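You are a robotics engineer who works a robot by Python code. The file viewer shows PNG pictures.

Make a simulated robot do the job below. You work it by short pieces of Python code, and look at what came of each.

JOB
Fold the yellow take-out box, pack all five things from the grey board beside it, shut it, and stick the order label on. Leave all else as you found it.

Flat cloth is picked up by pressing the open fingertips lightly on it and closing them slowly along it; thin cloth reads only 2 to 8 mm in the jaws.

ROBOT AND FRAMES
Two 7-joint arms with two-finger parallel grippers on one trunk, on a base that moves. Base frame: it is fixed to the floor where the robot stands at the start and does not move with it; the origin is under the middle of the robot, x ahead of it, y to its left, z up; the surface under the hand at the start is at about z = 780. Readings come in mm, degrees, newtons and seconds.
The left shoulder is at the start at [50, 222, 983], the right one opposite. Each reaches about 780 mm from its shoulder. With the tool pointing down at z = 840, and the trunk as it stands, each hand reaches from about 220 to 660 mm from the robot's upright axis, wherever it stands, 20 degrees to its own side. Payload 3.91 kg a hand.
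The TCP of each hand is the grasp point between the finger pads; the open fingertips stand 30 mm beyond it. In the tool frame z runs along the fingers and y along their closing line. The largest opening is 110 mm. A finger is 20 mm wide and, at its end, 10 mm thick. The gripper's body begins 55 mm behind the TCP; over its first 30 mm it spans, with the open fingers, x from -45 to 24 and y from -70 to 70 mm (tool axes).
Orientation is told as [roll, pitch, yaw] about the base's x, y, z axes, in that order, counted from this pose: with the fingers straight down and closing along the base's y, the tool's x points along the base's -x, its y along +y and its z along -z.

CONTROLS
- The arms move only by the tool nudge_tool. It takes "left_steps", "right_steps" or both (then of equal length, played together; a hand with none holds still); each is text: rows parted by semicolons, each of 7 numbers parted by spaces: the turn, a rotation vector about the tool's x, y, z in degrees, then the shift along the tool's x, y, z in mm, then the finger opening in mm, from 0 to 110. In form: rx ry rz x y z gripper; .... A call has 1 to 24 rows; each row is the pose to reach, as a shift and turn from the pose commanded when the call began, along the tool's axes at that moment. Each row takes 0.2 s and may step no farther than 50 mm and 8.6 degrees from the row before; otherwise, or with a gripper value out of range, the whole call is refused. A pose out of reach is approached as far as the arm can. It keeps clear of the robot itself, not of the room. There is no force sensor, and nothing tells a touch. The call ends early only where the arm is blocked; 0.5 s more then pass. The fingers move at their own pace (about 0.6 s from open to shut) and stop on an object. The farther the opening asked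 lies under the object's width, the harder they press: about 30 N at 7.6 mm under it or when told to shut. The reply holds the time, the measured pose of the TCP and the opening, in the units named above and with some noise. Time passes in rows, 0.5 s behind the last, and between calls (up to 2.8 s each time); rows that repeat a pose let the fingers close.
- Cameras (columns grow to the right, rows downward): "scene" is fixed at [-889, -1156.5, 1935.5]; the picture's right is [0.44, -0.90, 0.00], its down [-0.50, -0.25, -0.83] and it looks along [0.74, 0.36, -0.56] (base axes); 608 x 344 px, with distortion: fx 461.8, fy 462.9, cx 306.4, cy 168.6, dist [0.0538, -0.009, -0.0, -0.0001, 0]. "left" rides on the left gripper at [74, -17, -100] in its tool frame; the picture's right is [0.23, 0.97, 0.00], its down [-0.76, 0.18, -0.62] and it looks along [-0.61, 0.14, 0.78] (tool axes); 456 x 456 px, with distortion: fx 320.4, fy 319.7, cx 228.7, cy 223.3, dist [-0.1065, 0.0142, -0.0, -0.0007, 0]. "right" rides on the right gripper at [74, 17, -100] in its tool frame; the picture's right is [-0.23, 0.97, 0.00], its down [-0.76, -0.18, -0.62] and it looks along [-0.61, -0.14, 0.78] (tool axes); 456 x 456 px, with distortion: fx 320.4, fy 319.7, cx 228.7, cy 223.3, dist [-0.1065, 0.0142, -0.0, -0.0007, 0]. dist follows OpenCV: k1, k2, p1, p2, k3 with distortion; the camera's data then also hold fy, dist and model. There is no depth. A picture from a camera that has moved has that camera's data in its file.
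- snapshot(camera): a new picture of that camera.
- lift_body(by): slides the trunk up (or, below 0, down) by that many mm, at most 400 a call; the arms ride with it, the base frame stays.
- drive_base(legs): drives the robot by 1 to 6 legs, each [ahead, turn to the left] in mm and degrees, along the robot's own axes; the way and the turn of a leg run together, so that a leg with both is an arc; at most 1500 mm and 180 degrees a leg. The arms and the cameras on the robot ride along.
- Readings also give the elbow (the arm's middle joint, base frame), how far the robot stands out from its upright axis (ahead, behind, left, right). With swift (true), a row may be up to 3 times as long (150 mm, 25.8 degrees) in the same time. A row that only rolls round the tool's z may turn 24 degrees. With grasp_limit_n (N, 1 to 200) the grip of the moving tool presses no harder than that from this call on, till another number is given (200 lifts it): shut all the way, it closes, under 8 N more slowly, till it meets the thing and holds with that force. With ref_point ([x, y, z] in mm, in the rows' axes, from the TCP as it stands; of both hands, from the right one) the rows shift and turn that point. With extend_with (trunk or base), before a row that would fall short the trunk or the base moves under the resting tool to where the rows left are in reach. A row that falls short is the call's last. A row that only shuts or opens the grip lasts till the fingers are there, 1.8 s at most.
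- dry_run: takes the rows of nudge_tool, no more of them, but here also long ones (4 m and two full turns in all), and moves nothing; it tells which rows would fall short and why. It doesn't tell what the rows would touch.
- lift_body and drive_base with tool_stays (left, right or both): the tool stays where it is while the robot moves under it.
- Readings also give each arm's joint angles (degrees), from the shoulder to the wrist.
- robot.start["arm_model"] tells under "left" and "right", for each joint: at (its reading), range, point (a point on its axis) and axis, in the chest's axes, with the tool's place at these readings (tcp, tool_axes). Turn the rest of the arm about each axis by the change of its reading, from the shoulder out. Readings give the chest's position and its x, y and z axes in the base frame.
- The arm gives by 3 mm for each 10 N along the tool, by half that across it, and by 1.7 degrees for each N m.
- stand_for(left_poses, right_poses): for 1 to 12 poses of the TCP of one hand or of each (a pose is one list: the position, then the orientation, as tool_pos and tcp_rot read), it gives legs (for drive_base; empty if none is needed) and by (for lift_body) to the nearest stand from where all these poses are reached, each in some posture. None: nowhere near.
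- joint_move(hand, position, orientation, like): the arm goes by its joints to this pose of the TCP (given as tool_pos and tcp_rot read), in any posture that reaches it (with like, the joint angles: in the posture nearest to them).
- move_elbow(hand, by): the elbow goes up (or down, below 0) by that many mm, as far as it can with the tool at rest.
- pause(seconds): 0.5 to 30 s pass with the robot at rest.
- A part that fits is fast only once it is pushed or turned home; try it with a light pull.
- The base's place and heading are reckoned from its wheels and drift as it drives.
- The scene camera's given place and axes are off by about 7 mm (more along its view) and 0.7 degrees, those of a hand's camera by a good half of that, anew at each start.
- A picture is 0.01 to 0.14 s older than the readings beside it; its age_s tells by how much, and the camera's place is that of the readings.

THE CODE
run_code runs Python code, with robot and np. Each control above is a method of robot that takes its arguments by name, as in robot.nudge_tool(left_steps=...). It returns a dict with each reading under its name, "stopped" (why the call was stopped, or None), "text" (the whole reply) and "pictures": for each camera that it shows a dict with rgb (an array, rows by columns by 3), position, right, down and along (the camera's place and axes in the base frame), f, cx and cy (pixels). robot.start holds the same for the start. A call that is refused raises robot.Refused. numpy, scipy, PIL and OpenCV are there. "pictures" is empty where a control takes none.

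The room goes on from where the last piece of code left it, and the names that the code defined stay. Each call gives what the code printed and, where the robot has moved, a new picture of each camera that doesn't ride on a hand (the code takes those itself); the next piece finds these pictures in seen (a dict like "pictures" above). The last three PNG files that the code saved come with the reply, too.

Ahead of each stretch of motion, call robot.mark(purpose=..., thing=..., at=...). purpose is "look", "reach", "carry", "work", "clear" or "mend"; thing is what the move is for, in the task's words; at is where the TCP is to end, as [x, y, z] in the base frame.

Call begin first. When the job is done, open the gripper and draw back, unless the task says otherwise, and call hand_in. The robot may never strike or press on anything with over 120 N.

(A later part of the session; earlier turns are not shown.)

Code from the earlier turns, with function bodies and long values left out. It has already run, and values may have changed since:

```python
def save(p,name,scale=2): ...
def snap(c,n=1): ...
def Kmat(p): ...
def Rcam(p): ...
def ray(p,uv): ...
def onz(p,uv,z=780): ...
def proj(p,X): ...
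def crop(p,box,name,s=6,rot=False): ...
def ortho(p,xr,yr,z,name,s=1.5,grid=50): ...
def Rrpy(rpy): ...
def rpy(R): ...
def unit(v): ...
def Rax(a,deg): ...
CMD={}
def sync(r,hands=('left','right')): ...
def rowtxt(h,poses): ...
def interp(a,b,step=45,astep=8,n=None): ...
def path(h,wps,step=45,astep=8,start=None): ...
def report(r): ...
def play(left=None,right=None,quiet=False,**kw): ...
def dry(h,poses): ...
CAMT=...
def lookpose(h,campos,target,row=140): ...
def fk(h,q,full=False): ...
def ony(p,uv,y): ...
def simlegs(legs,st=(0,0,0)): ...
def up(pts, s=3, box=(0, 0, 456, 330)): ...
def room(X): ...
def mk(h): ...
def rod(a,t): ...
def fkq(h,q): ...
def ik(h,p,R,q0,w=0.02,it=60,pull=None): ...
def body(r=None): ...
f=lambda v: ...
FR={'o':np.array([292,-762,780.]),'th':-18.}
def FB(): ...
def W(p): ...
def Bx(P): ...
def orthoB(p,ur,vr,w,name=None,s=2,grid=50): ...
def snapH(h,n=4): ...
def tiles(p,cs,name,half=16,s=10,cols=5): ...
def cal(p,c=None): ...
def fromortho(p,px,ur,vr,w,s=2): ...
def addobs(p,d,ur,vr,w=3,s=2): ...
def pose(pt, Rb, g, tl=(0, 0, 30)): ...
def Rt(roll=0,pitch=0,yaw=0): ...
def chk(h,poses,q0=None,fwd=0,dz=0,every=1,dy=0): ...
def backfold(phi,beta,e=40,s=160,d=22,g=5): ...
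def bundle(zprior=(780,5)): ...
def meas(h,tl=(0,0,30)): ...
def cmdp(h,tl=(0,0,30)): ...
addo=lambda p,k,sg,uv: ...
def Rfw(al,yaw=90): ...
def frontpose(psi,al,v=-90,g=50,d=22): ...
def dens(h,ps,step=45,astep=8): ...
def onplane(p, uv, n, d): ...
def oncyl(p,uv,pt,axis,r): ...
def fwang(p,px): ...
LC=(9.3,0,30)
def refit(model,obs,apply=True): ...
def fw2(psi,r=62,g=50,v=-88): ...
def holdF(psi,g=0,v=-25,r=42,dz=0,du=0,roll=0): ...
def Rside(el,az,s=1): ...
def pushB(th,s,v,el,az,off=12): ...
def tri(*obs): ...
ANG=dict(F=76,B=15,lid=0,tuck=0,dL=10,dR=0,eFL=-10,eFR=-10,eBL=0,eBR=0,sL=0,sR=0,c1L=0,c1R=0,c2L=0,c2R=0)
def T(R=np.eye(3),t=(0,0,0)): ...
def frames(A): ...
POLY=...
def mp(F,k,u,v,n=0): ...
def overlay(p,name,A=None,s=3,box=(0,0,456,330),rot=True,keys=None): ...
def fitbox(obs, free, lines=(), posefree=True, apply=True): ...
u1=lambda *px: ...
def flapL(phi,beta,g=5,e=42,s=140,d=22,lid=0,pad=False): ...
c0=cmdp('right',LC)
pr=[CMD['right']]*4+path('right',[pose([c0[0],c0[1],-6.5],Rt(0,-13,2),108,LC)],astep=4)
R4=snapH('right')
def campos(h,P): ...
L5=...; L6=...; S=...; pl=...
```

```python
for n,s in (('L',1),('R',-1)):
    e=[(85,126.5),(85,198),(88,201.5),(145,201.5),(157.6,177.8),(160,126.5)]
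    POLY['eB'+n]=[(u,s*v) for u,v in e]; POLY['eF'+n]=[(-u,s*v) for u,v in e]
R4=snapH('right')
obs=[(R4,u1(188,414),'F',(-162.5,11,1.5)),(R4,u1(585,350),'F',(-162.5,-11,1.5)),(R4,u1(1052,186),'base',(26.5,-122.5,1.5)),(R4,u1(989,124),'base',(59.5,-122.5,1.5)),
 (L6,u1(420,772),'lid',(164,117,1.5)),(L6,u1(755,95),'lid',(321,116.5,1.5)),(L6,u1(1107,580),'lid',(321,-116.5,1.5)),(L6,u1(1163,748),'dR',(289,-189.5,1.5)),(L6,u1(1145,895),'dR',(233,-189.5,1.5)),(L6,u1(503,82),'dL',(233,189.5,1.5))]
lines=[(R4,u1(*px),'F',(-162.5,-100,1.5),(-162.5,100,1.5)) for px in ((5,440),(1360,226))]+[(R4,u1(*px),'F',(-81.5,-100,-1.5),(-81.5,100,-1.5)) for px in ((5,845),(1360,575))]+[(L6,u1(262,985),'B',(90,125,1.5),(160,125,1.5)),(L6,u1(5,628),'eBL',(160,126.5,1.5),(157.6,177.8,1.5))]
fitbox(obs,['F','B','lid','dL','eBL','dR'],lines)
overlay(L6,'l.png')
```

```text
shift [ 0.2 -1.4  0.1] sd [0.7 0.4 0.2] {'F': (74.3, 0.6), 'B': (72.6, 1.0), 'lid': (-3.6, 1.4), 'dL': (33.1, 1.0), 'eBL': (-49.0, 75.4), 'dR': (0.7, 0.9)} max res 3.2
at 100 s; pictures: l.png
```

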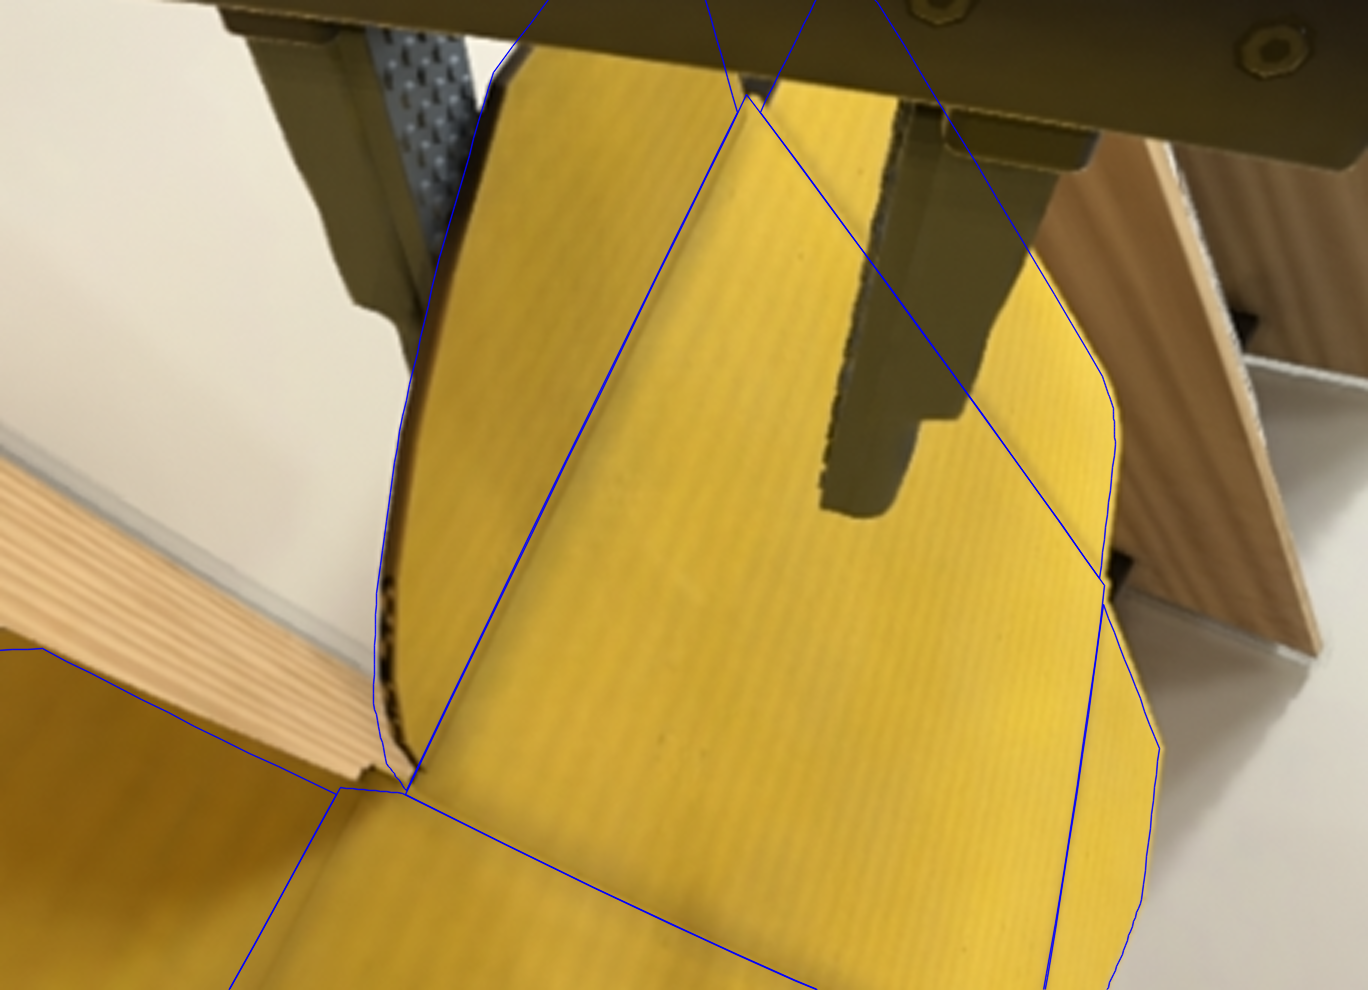

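```python
ANG['eBL']=0
def earpt(wall,sd,eps,r,s,off,phi):
    p=np.radians(phi); e=np.radians(eps); w=1 if wall=='B' else -1
    S_=np.array([w*np.cos(p),0,np.sin(p)]); N_=np.array([-w*np.sin(p),0,np.cos(p)]); V_=np.array([0,sd,0.])
    d=np.cos(e)*V_+np.sin(e)*N_; out=np.sin(e)*V_-np.cos(e)*N_
    return np.array([w*81.5,sd*126.5,1.5])+s*S_+r*d+off*out
def earpose(wall,sd,eps,el,az,r=50,s=42,off=12,phi=72): return pose(earpt(wall,sd,eps,r,s,off,phi),Rside(el,az,sd),0)
p0,Rl,_=CMD['left']
out=path('left',[[p0-Rl[:,2]*62,Rl,50],pose([140,232,85],Rside(36,8),0),earpose('B',1,0,40,0,r=85,off=28,phi=66),earpose('B',1,0,40,0,r=52,off=24,phi=66)])
sw=[earpose('B',1,*a,phi=f) for a,f in (((0,40,0),70),((20,42,0),76),((42,46,2),76),((65,50,5),74),((88,55,10),70),((108,60,14),67),((126,64,18),65),((142,66,20),64))]
chk('left',out[::3]+out[-1:]+sw)
print([Bx(p[0]+p[1]@[0,0,30]).round() for p in sw]); print([campos('left',p).round() for p in out[::2]])
a=dry('left',out+path('left',sw,start=out[-1]))
```

```text
0 [ 13.  10.   7.  98.  73. -71. -36.] err 0.0 0.0 elb [ 135.  274. -281.]
1 [ 17.  17.   6.  93.  75. -78. -22.] err 0.0 0.0 elb [ 152.  313. -265.]
2 [ 30.  20.   2.  74.  73. -87.  -8.] err 0.0 0.0 elb [ 208.  323. -232.]
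3 [ 50.  18.   0.  38.  65. -96.  -5.] err 0.0 0.0 elb [ 279.  314. -168.]
4 [ 48.  12.  -2.  35.  58. -94. -11.] err 0.0 0.0 elb [ 280.  282. -181.]
5 [ 48.  11.   0.  35.  56. -94. -12.] err 0.0 0.0 elb [ 280.  279. -181.]
6 [ 43.  11.   2.  46.  56. -98.  -8.] err 0.0 0.0 elb [ 263.  279. -201.]
7 [  37.   12.    1.   59.   57. -101.   -2.] err 0.0 0.0 elb [ 240.  282. -222.]
8 [  31.   12.   -0.   71.   56. -101.    6.] err 0.0 0.0 elb [ 217.  284. -239.]
9 [  27.   12.   -3.   81.   54. -101.   15.] err 0.0 0.0 elb [ 200.  284. -250.]
10 [  25.   11.   -7.   89.   48. -100.   25.] err 0.0 0.0 elb [ 192.  277. -256.]
11 [  26.    9.  -11.   91.   42. -100.   33.] err 0.0 0.0 elb [ 196.  265. -257.]
12 [  27.    6.  -14.   91.   36. -101.   39.] err 0.0 0.0 elb [ 203.  250. -255.]
13 [  29.    4.  -16.   89.   32. -100.   41.] err 0.0 0.0 elb [ 209.  236. -252.]
[array([107., 176.,  37.]), array([ 86., 178.,  44.]), array([ 68., 172.,  48.]), array([ 54., 159.,  53.]), array([ 49., 140.,  58.]), array([ 51., 122.,  60.]), array([ 56., 107.,  60.]), array([64., 94., 57.])]
[array([-28., 235., 129.]), array([-39., 266., 142.]), array([-22., 279., 153.]), array([  3., 293., 164.]), array([ 35., 308., 172.]), array([ 52., 308., 150.]), array([ 47., 267., 127.])]
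every row is in reach
at 100 s; pictures: scene
```

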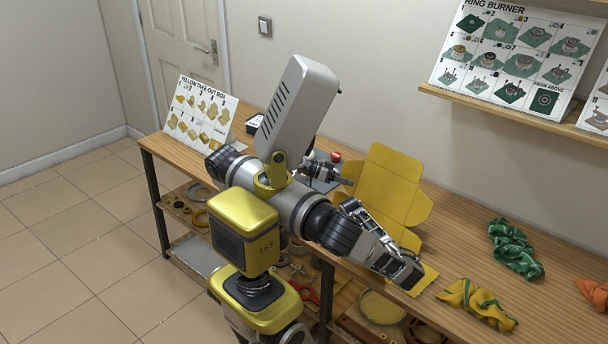

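```python
robot.mark(purpose='reach',thing='left back ear of the yellow box',at=out[-1][0].tolist())
play(left=out)
L6=snapH('left'); ANG.update(B=68,lid=-5,dL=24); overlay(L6,'l.png'); S=snap('scene',3); crop(S,(290,110,460,300),'c.png',6)
```

```text
left [516.1, -622.3, 835.9] [-50.0, -0.8, -18.4] open 0.0 err [5.8 9.6 6.5] 1.0 q [48.1, 12.7, -2.4, 36.4, 59.3, -94.1, -11.0] elb [278.8, -447.7, 1003.1]
right [274.4, -789.9, 813.9] [0.0, -12.8, -17.3] open 107.5 err [-2.   1.6  9.1] 0.3 q [42.0, 21.9, -73.1, 106.4, 34.3, -93.9, 73.8] elb [69.0, -1013.4, 974.3]
t 103.3 stopped None chest [-73.8, -641.2, 1182.3] base [-73.3, -637.9, -17.0]
at 103 s; pictures: scene, l.png, c.png
```

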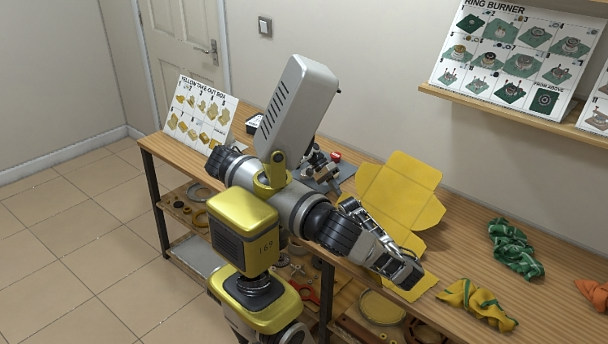

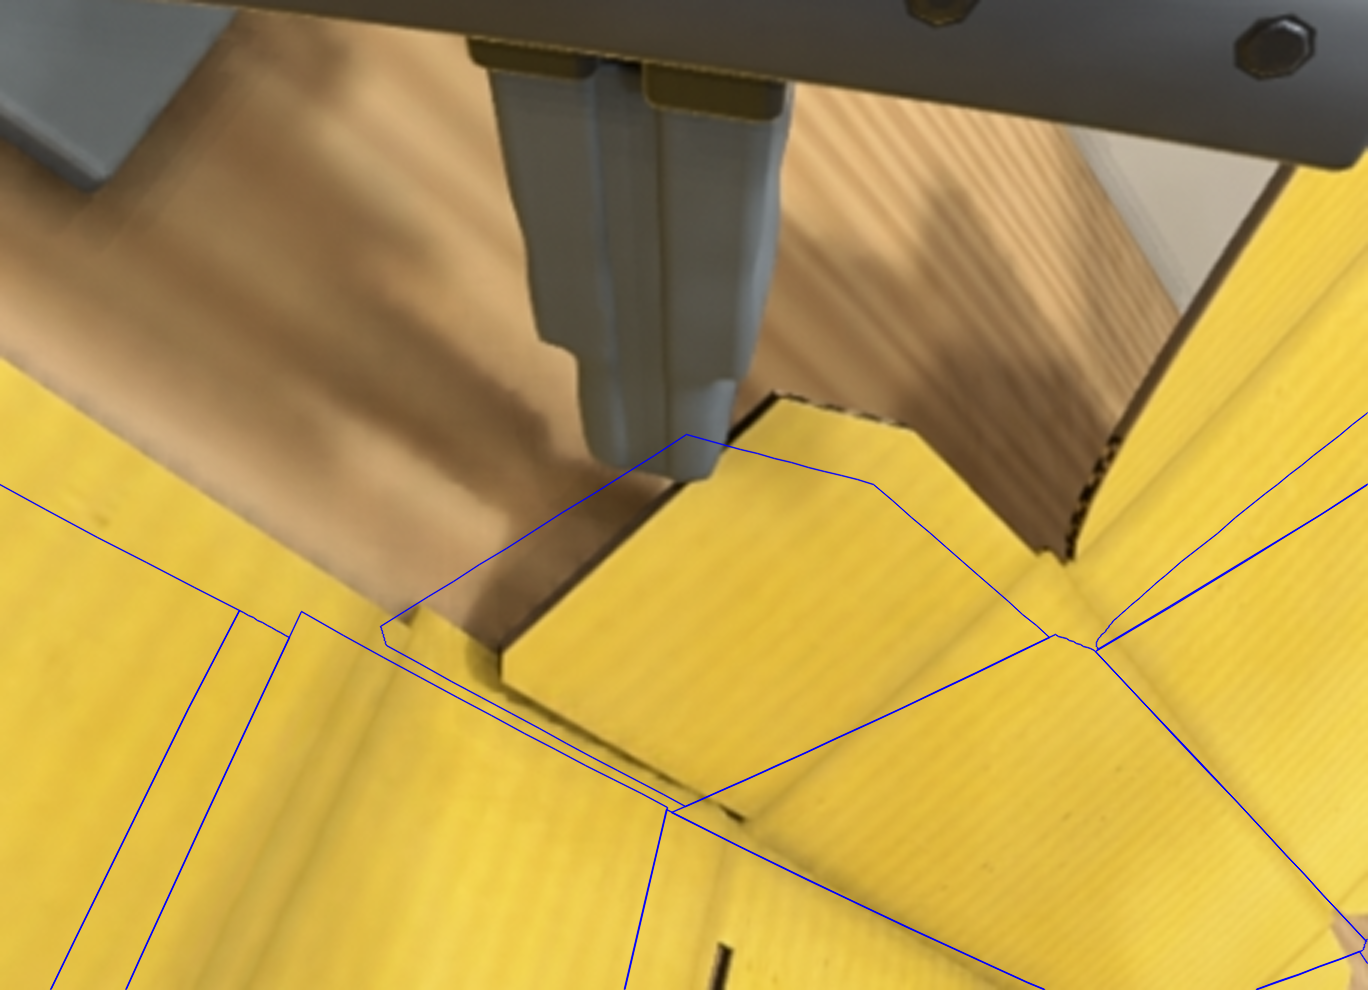

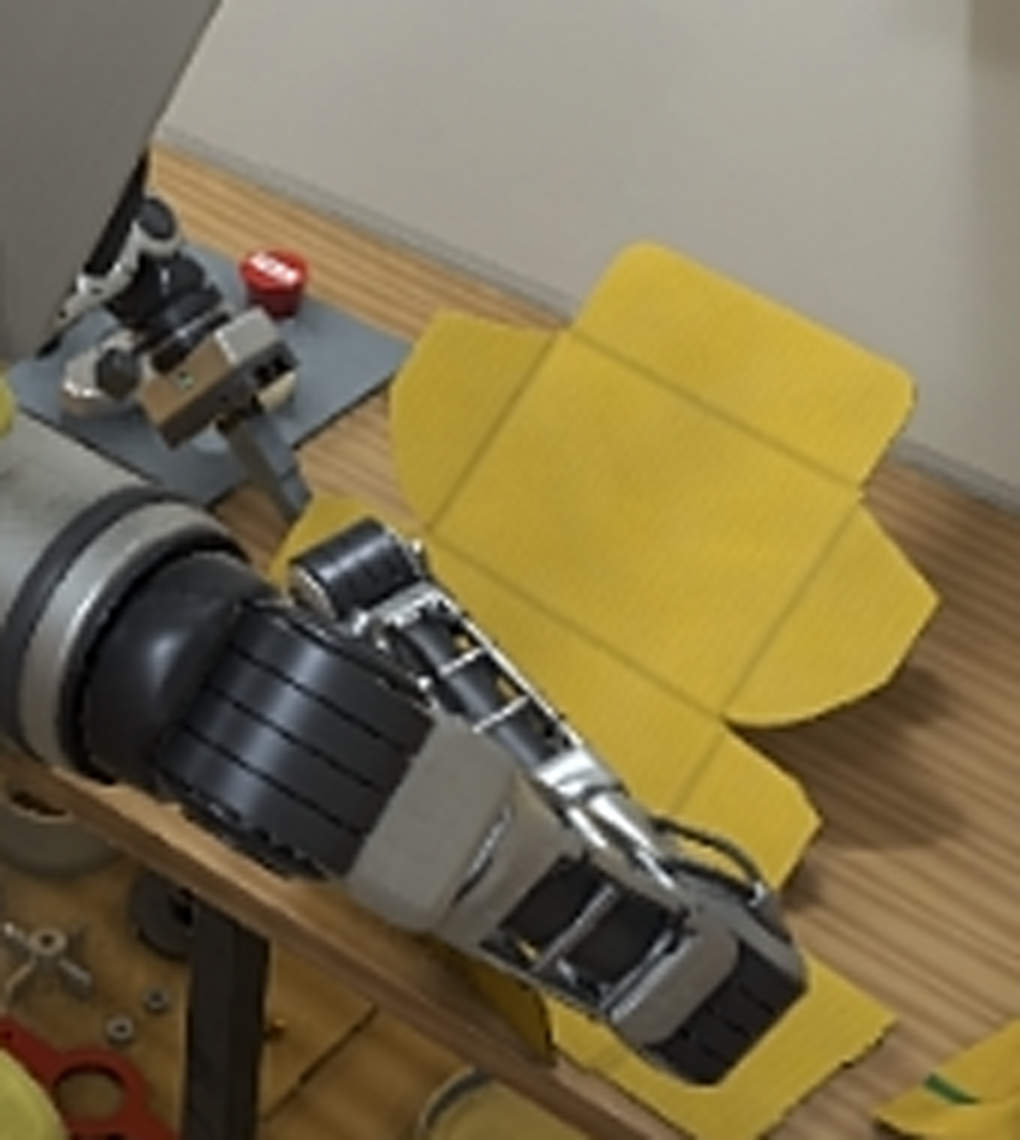

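```python
robot.mark(purpose='mend',thing='left back ear of the yellow box')
p0,Rl,_=CMD['left']
play(left=path('left',[[p0+FB()@[0,32,10],Rl,0]],step=18))
L6=snapH('left'); R4=snapH('right'); crop(L6,(0,0,456,330),'l.png',3,rot=True); crop(R4,(0,0,456,330),'r.png',3,rot=True); S=snap('scene',4); crop(S,(290,110,460,310),'c.png',6)
```

```text
left [520.7, -603.3, 840.3] [-50.2, -0.1, -19.1] open 0.0 err [ 0.  -1.7  0.9] 0.3 q [49.8, 14.8, -2.0, 33.3, 59.9, -96.2, -13.3] elb [285.6, -442.7, 1010.8]
right [274.4, -790.0, 813.9] [0.0, -12.8, -17.3] open 107.5 err [-2.   1.5  9.1] 0.3 q [42.0, 21.7, -73.1, 106.3, 34.3, -94.0, 73.8] elb [71.8, -1015.7, 975.1]
t 104.2 stopped None chest [-72.7, -641.6, 1182.3] base [-73.4, -638.1, -17.1]
at 104 s; pictures: scene, l.png, r.png, c.png
```

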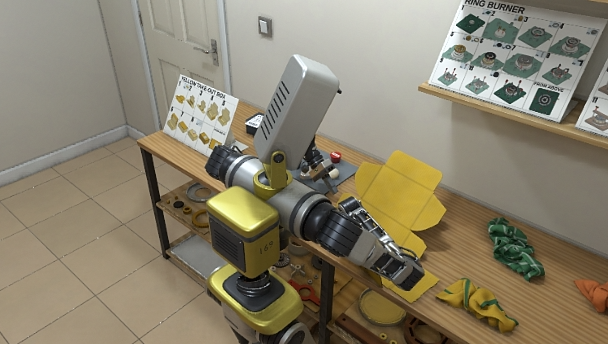

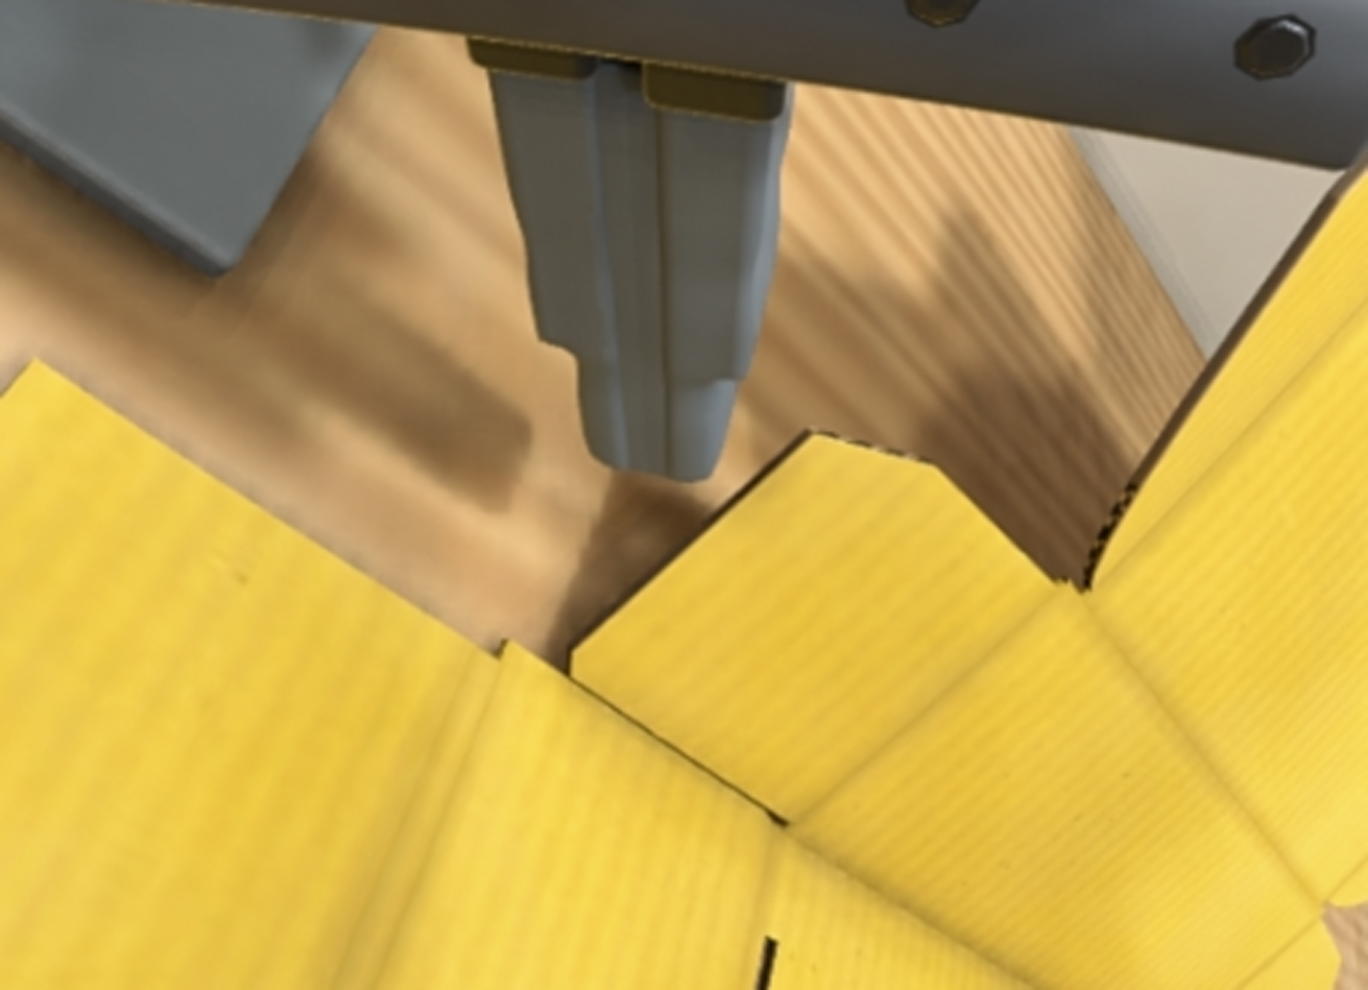

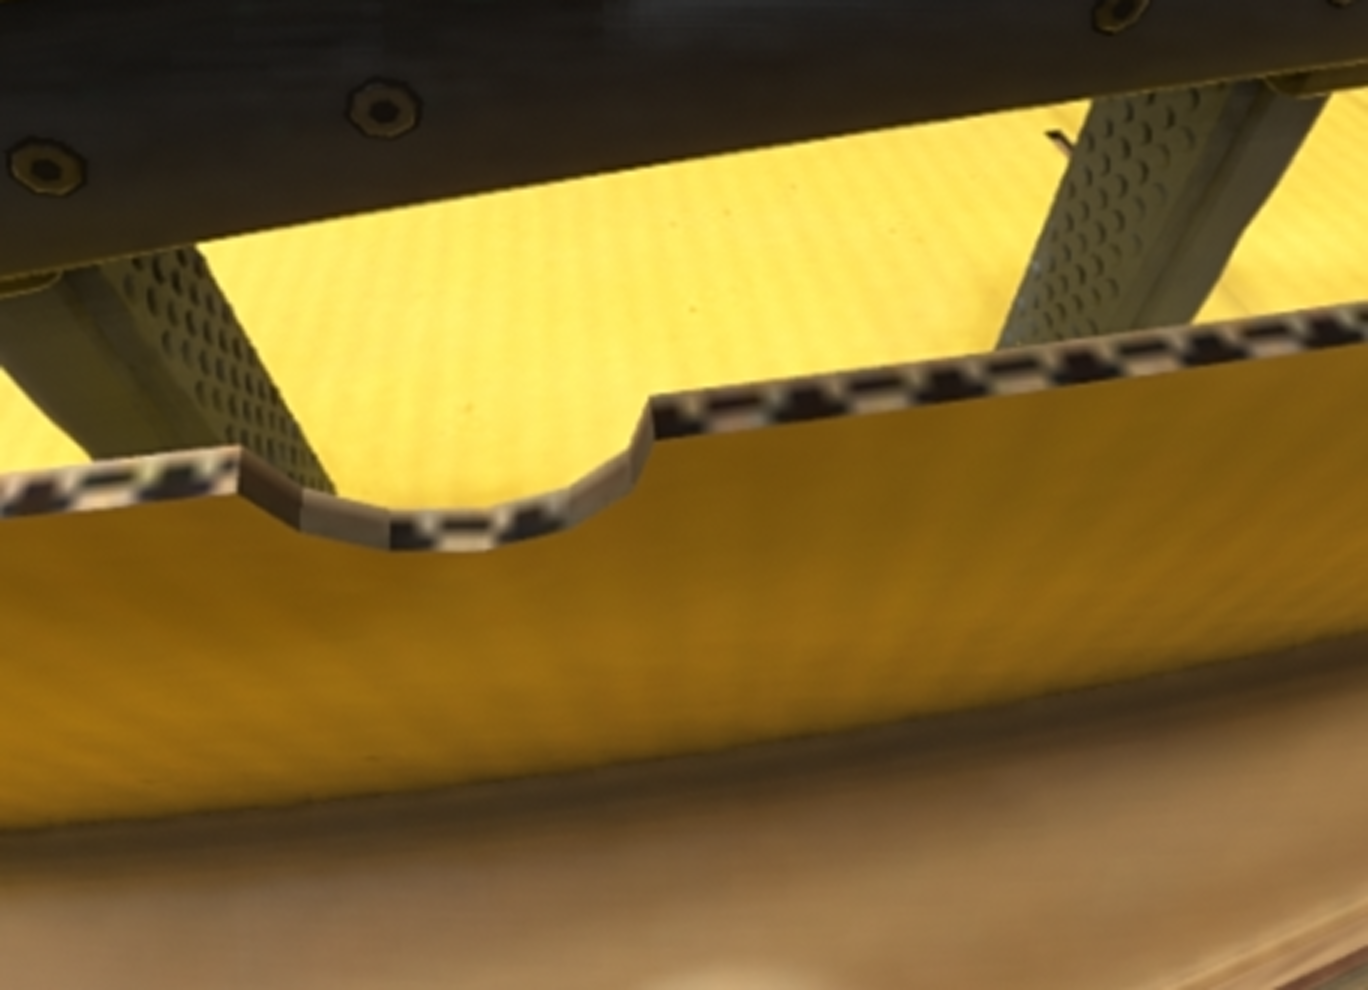

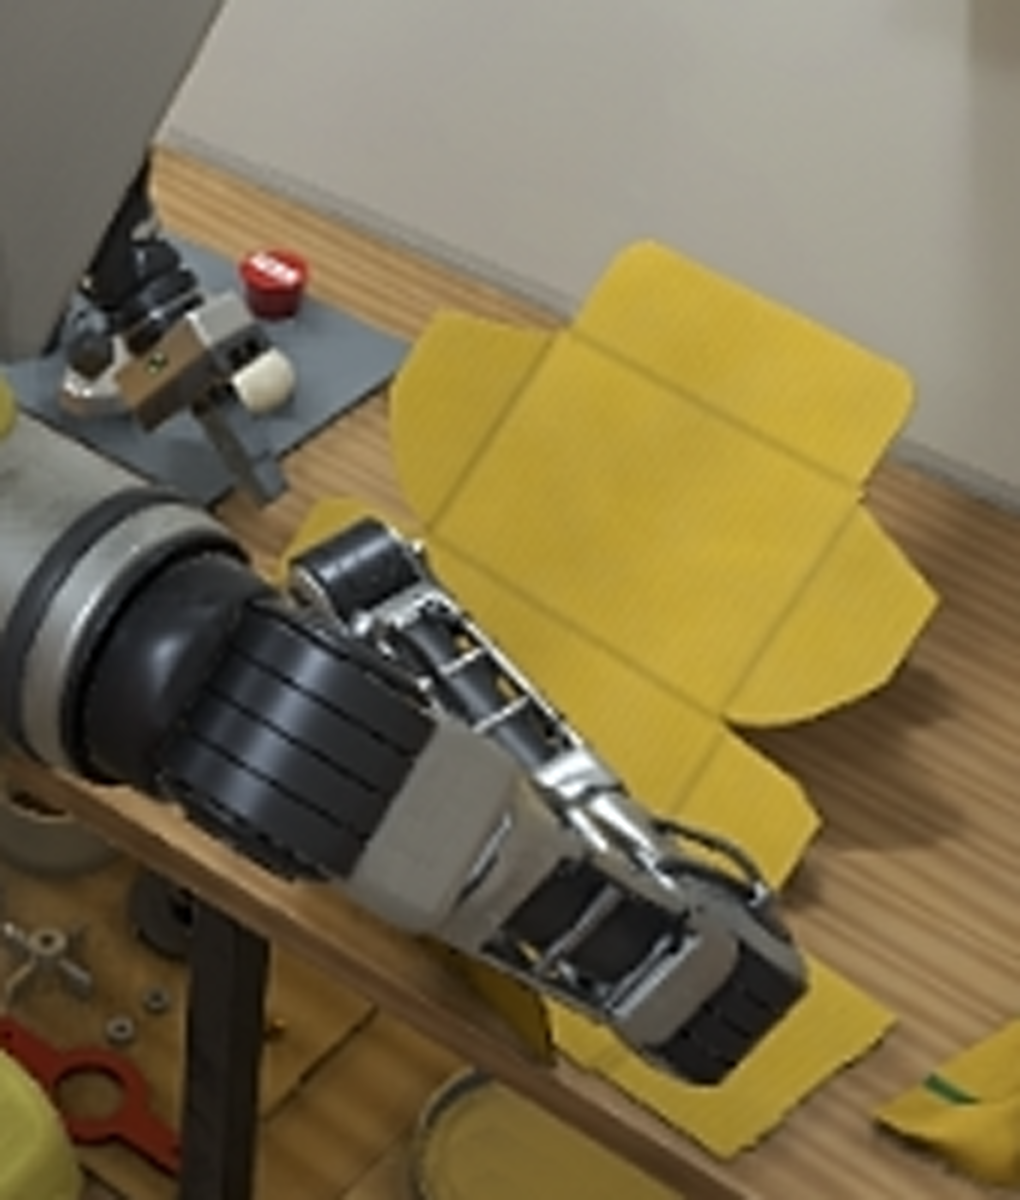

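```python
obs=[(R4,u1(238,446),'F',(-162.5,11,1.5)),(R4,u1(651,396),'F',(-162.5,-11,1.5)),(R4,u1(1053,131),'base',(59.5,-122.5,1.5)),
 (L6,u1(1090,590),'lid',(164,117,1.5)),(L6,u1(1322,907),'lid',(164,-117,1.5)),(L6,u1(812,432),'eBL',(145,201.5,1.5)),(L6,u1(932,464),'eBL',(157.6,177.8,1.5)),(L6,u1(510,641),'sL',(82,211,1.5)),(L6,u1(37,359),'c2L',(75.2,298,1.5)),(L6,u1(772,940),'base',(59.5,122.5,1.5)),(L6,u1(785,825),'base',(82.5,126,1.5))]
lines=[(R4,u1(*px),'F',(-162.5,-100,1.5),(-162.5,100,1.5)) for px in ((5,476),(1360,303))]+[(R4,u1(*px),'F',(-81.5,-100,-1.5),(-81.5,100,-1.5)) for px in ((5,830),(1360,632))]+[(L6,u1(1360,310),'lid',(170,116.5,1.5),(300,116.5,1.5))]
fitbox(obs,['F','B','lid','eBL'],lines)
overlay(L6,'l.png'); print(meas('left'),meas('right',LC),FR)
```

```text
shift [ -5.4 -11.1  -3.7] sd [0.4 0.4 0.1] {'F': (74.2, 0.5), 'B': (48.4, 0.6), 'lid': (-3.3, 1.3), 'eBL': (0.8, 1.1)} max res 1.8
[111.88471803 227.65764642  41.09673826] [-47.13662759 -16.88420935   2.58511834] {'o': array([ 322.087742  , -791.90250463,  780.        ]), 'th': np.float64(-22.71018987582487)}
at 104 s; pictures: l.png
```

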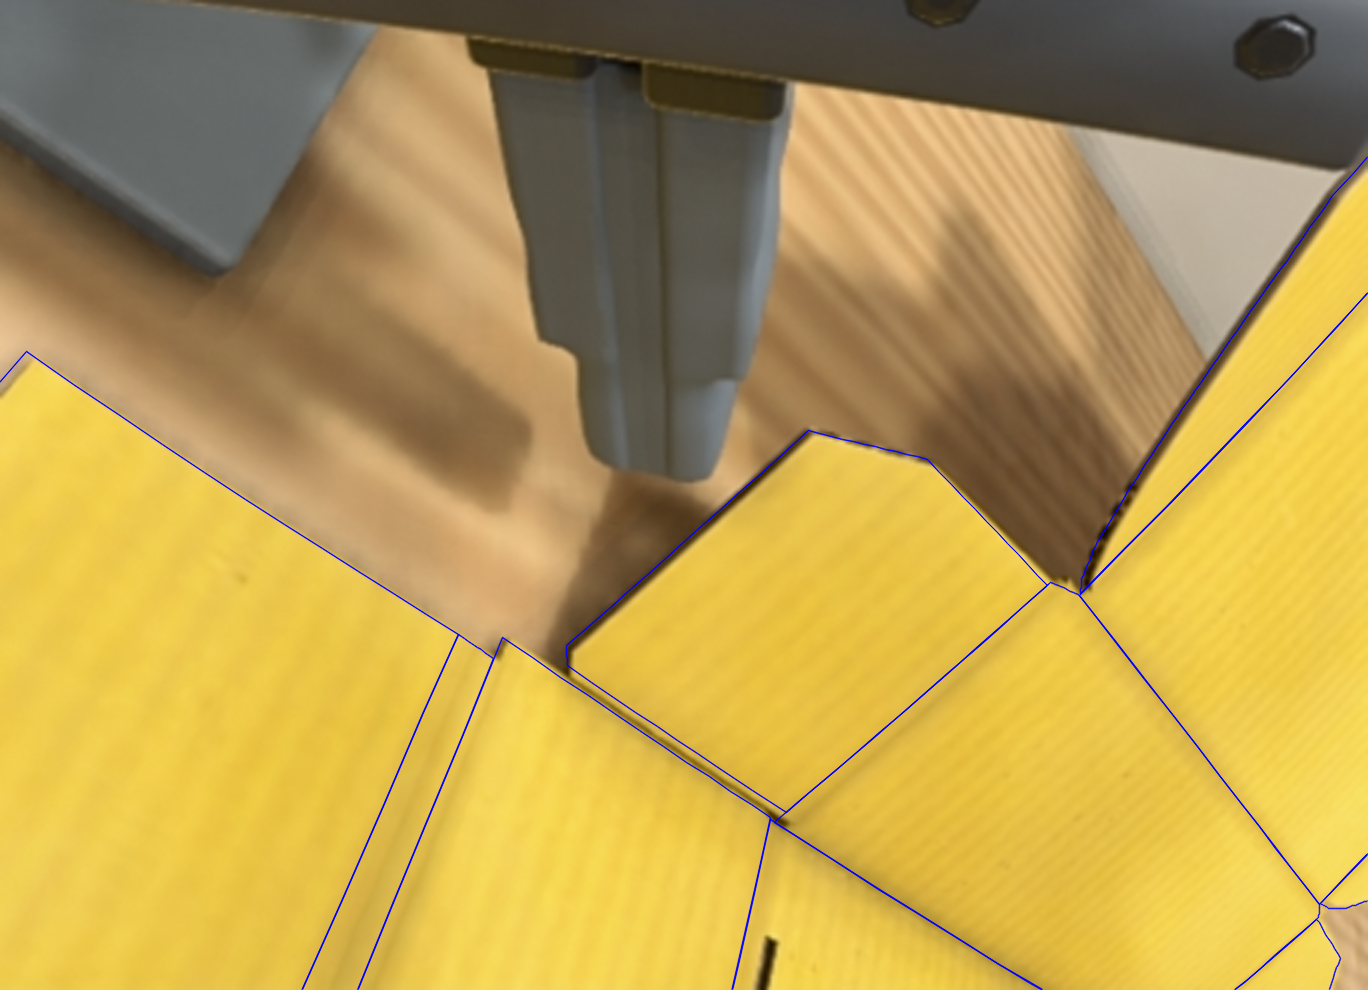

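```python
Rs=Rside(38,0)
pl=path('left',[pose([127,218,20],Rs,0),pose([127,187,17],Rs,0)+[16]])
a=dry('left',pl+path('left',[pose([108,186,28],Rs,0),pose([85,185,38],Rs,0),pose([50,184,42],Rs,0)],start=pl[-1]))
if 'every row' in a['text']:
    robot.mark(purpose='reach',thing='left back ear of the yellow box',at=pl[-1][0].tolist())
    r=play(left=pl); L6=snapH('left'); overlay(L6,'l.png')
    if np.linalg.norm(meas('left')-cmdp('left'))<4:
        pl=path('left',[pose([108,186,28],Rs,0),pose([88,185,38],Rs,0),pose([68,184,42],Rs,0),pose([52,183,44],Rs,0)],step=22)
        robot.mark(purpose='work',thing='left back ear of the yellow box',at=pl[-1][0].tolist())
        play(left=pl); L7=snapH('left'); crop(L7,(0,0,456,330),'l2.png',3,rot=True)
```

```text
left hand would fall short: row 1, 2, 3 (row 1: the arm is stretched; short by 15.0 mm and 2.0 degrees; another posture of the arm reaches the last pose; with extend_with the robot looks for a place from which the rows are in reach)
at 104 s; pictures: scene
```

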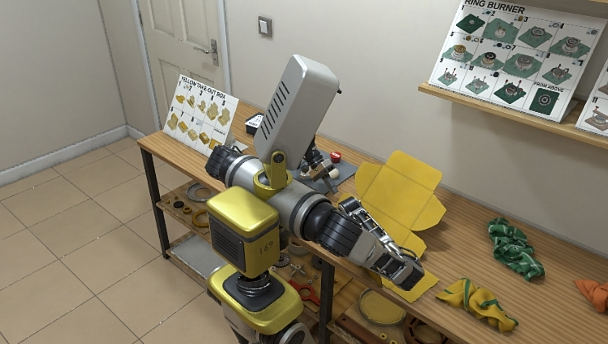

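```python
pl=path('left',[pose([127,218,20],Rside(38,12),0),pose([130,187,17],Rside(38,12),0)+[16]])
p2=path('left',[pose([108,186,28],Rside(38,6),0),pose([88,185,38],Rside(38,1),0),pose([68,184,42],Rside(38,-2),0),pose([52,183,44],Rside(38,-2),0)],step=22,start=pl[-1])
a=dry('left',pl+p2)
if 'every row' in a['text']:
    robot.mark(purpose='reach',thing='left back ear of the yellow box',at=pl[-1][0].tolist())
    r=play(left=pl); L6=snapH('left'); overlay(L6,'l.png')
    if np.linalg.norm(meas('left')-cmdp('left'))<4:
        robot.mark(purpose='work',thing='left back ear of the yellow box',at=p2[-1][0].tolist())
        play(left=p2); L7=snapH('left'); crop(L7,(0,0,456,330),'l2.png',3,rot=True)
```

```text
every row is in reach
left [518.8, -642.5, 817.6] [-51.8, -0.2, -10.5] open 0.0 err [0.2 3.9 2.1] 0.4 q [44.3, 10.4, 0.1, 38.6, 59.3, -87.2, -6.4] elb [266.2, -456.4, 988.8]
right [274.5, -790.0, 813.9] [0.0, -12.7, -17.1] open 107.5 err [-1.9  1.5  9.1] 0.3 q [42.0, 21.8, -73.1, 106.3, 34.4, -94.0, 73.9] elb [68.1, -1015.8, 975.7]
t 105.2 stopped None chest [-72.5, -641.1, 1182.3] base [-73.3, -638.0, -17.0]
at 105 s; pictures: scene, l.png
```

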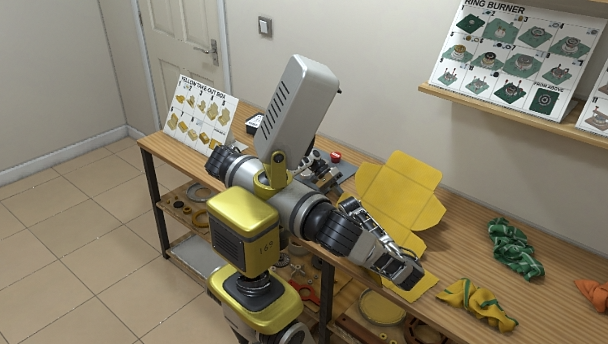

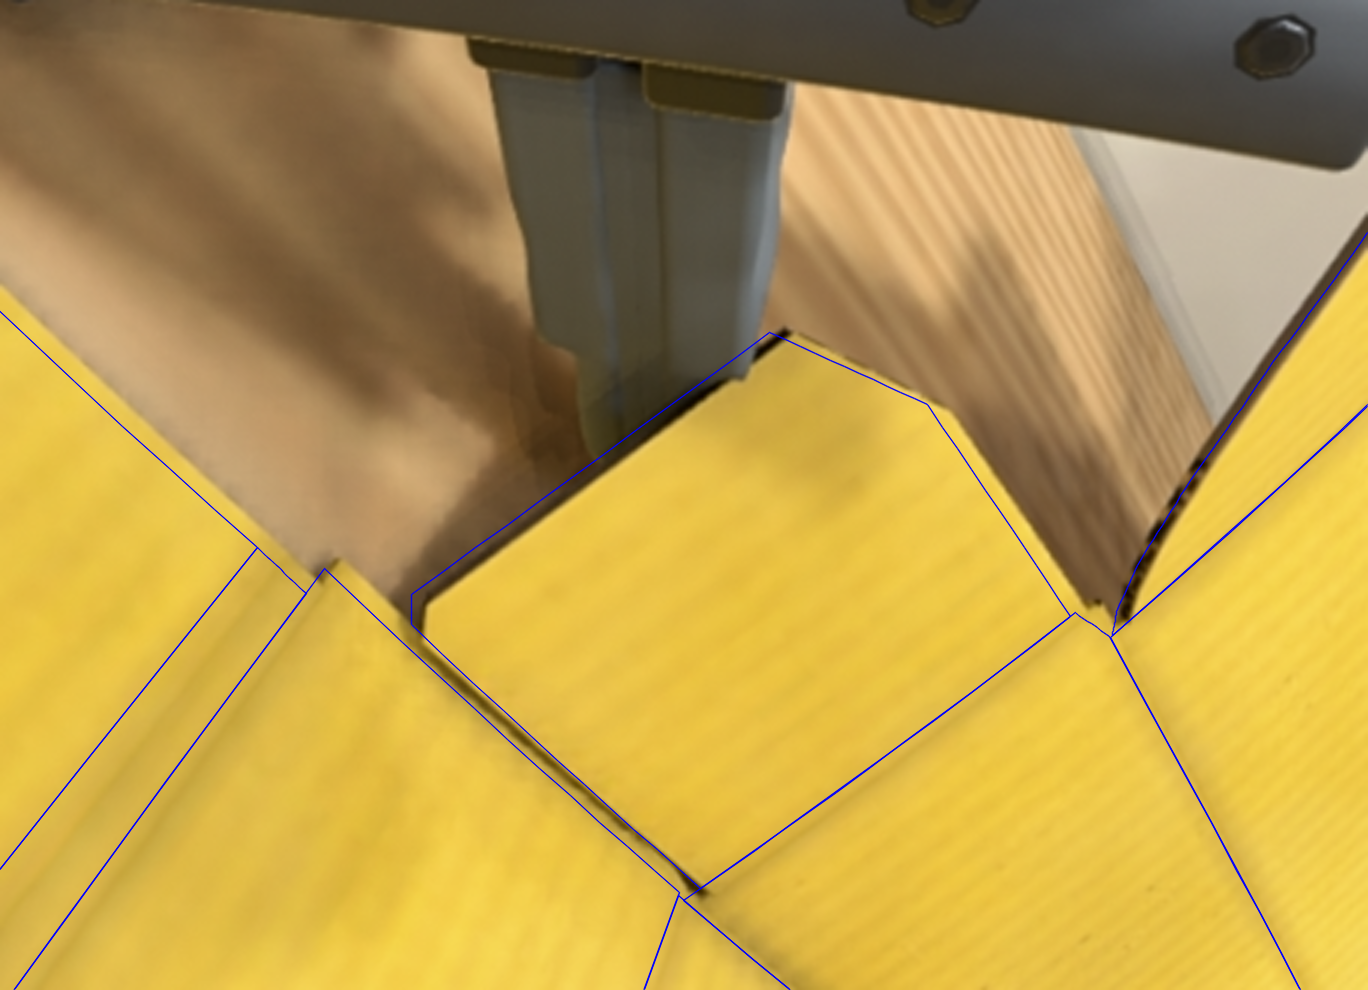

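```python
p2=path('left',[pose([122,191,22],Rside(38,9),0),pose([107,190,31],Rside(38,4),0),pose([88,188,39],Rside(38,0),0),pose([68,185,43],Rside(38,-2),0),pose([52,182,44],Rside(38,-2),0)],step=22)
robot.mark(purpose='work',thing='left back ear of the yellow box',at=p2[-1][0].tolist())
play(left=p2); L7=snapH('left'); crop(L7,(0,0,456,330),'l2.png',3,rot=True); print(meas('left'))
```

```text
left [449.5, -620.0, 843.4] [-52.0, -0.1, -24.5] open 0.0 err [-0.7  2.6  0.9] 0.2 q [33.3, 12.7, -0.3, 62.1, 63.0, -104.1, -3.5] elb [228.8, -431.6, 946.9]
right [274.6, -790.1, 813.9] [0.0, -12.8, -17.3] open 107.5 err [-1.8  1.4  9.1] 0.3 q [42.0, 21.7, -73.1, 106.3, 34.3, -94.0, 73.9] elb [66.4, -1014.8, 974.1]
t 106.6 stopped None chest [-72.6, -641.5, 1182.3] base [-73.3, -638.1, -17.1]
[ 50.46135835 184.13507563  44.93018387]
at 107 s; pictures: scene, l2.png
```

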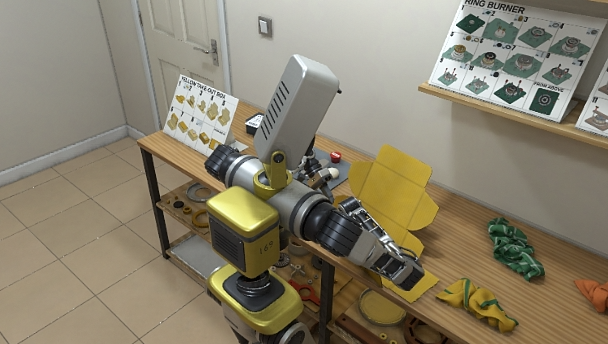

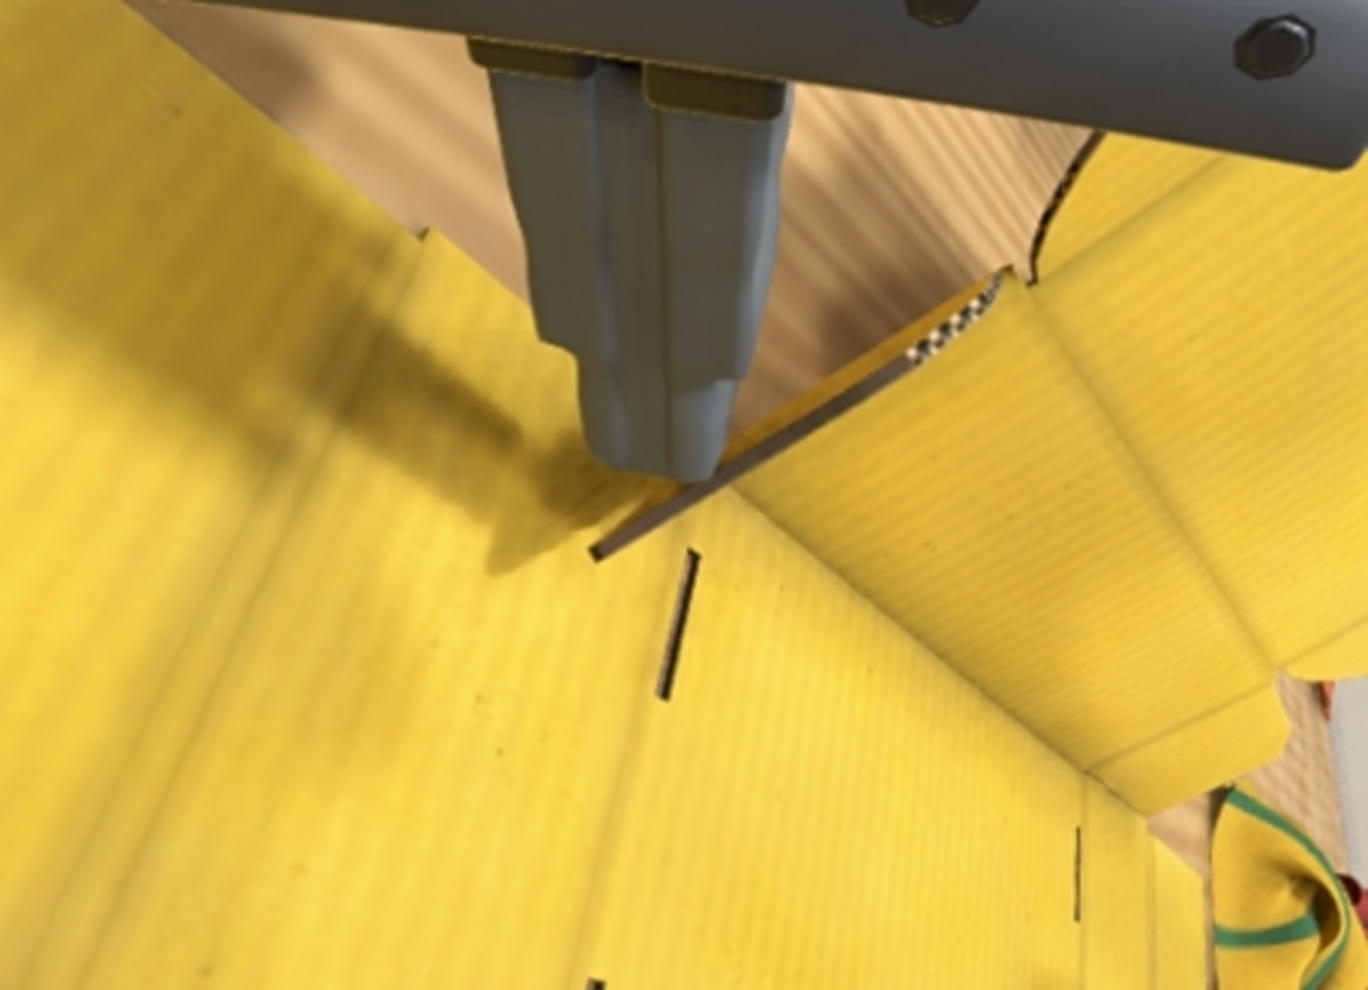

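```python
obs=[(L7,u1(1033,283),'lid',(164,117,1.5)),(L7,u1(1280,670),'lid',(164,-117,1.5)),(L7,u1(428,228),'sL',(82,211,1.5)),(L7,u1(694,550),'base',(59.5,122.5,1.5)),(L7,u1(663,698),'base',(26.5,122.5,1.5)),(L7,u1(597,981),'base',(-26.5,122.5,1.5)),(L7,u1(1078,828),'base',(59.5,-122.5,1.5)),(L7,u1(1077,920),'base',(26.5,-122.5,1.5)),
 (L7,u1(595,554),'eBL',(88,201.5,0)),(L7,u1(912,357),'eBL',(145,201.5,0))]
ANG['eBL']=50; fitbox(obs,['B','eBL']); overlay(L7,'l.png')
def inpanel(k,P): return (np.linalg.inv(frames(ANG)[k])@np.r_[P,1])[:3].round(1)
print(meas('left'),inpanel('eBL',meas('left')))
```

```text
shift [ 2.5 -3.3 -0.1] sd [0.4 0.6 0.2] {'B': (65.5, 0.5), 'eBL': (50.6, 0.7)} max res 4.3
[ 47.78585946 187.43413319  44.93018387] [107.  202.8 -16.2]
at 107 s; pictures: l.png
```

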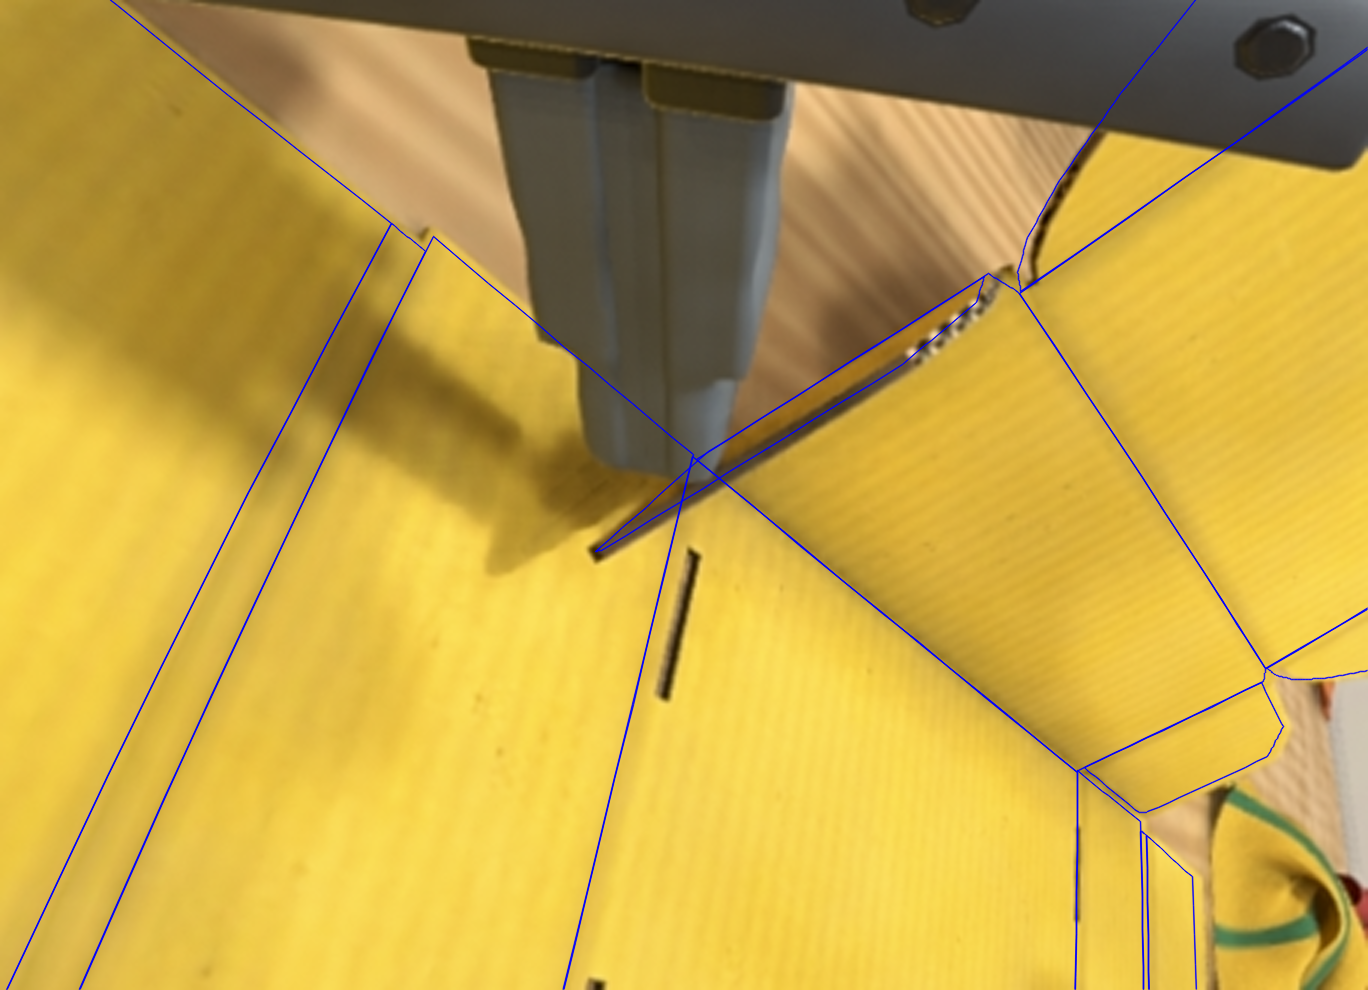

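```python
sw=[earpose('B',1,e,el,az,r=r,s=s,phi=f,off=13) for e,el,az,r,s,f in ((58,42,0,60,30,63),(76,48,4,53,34,57),(96,54,8,50,36,51),(116,60,12,50,36,47),(135,64,14,50,36,44),(152,68,16,48,36,41))]
print([Bx(p[0]+p[1]@[0,0,30]).round() for p in sw], campos('left',sw[-1]).round())
pl=path('left',sw,step=22); a=dry('left',pl)
if 'every row' in a['text']:
    robot.mark(purpose='work',thing='left back ear of the yellow box',at=pl[-1][0].tolist())
    play(left=pl); L7=snapH('left'); ANG.update(B=41,eBL=150); overlay(L7,'l.png'); print(meas('left'),cmdp('left'))
```

```text
[array([ 56., 169.,  48.]), array([ 60., 152.,  56.]), array([ 64., 134.,  62.]), array([ 69., 116.,  62.]), array([ 76., 100.,  59.]), array([86., 90., 51.])] [  6. 101. 178.]
every row is in reach
left [438.0, -735.7, 861.7] [-21.7, -0.3, -7.0] open 0.0 err [-1.  -0.8  3.1] 0.5 q [36.3, 1.1, -19.6, 76.6, 32.1, -98.6, 34.9] elb [221.0, -500.7, 955.8]
right [274.8, -790.0, 813.9] [0.0, -12.8, -17.2] open 107.8 err [-1.6  1.5  9.1] 0.2 q [42.0, 21.7, -73.1, 106.3, 34.3, -94.0, 73.9] elb [66.4, -1014.8, 974.1]
t 108.4 stopped None chest [-72.6, -641.6, 1182.3] base [-73.3, -638.1, -17.1]
[85.78804081 89.29151957 53.82640494] [86.3550395  90.22164586 50.78802707]
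at 108 s; pictures: scene, l.png
```

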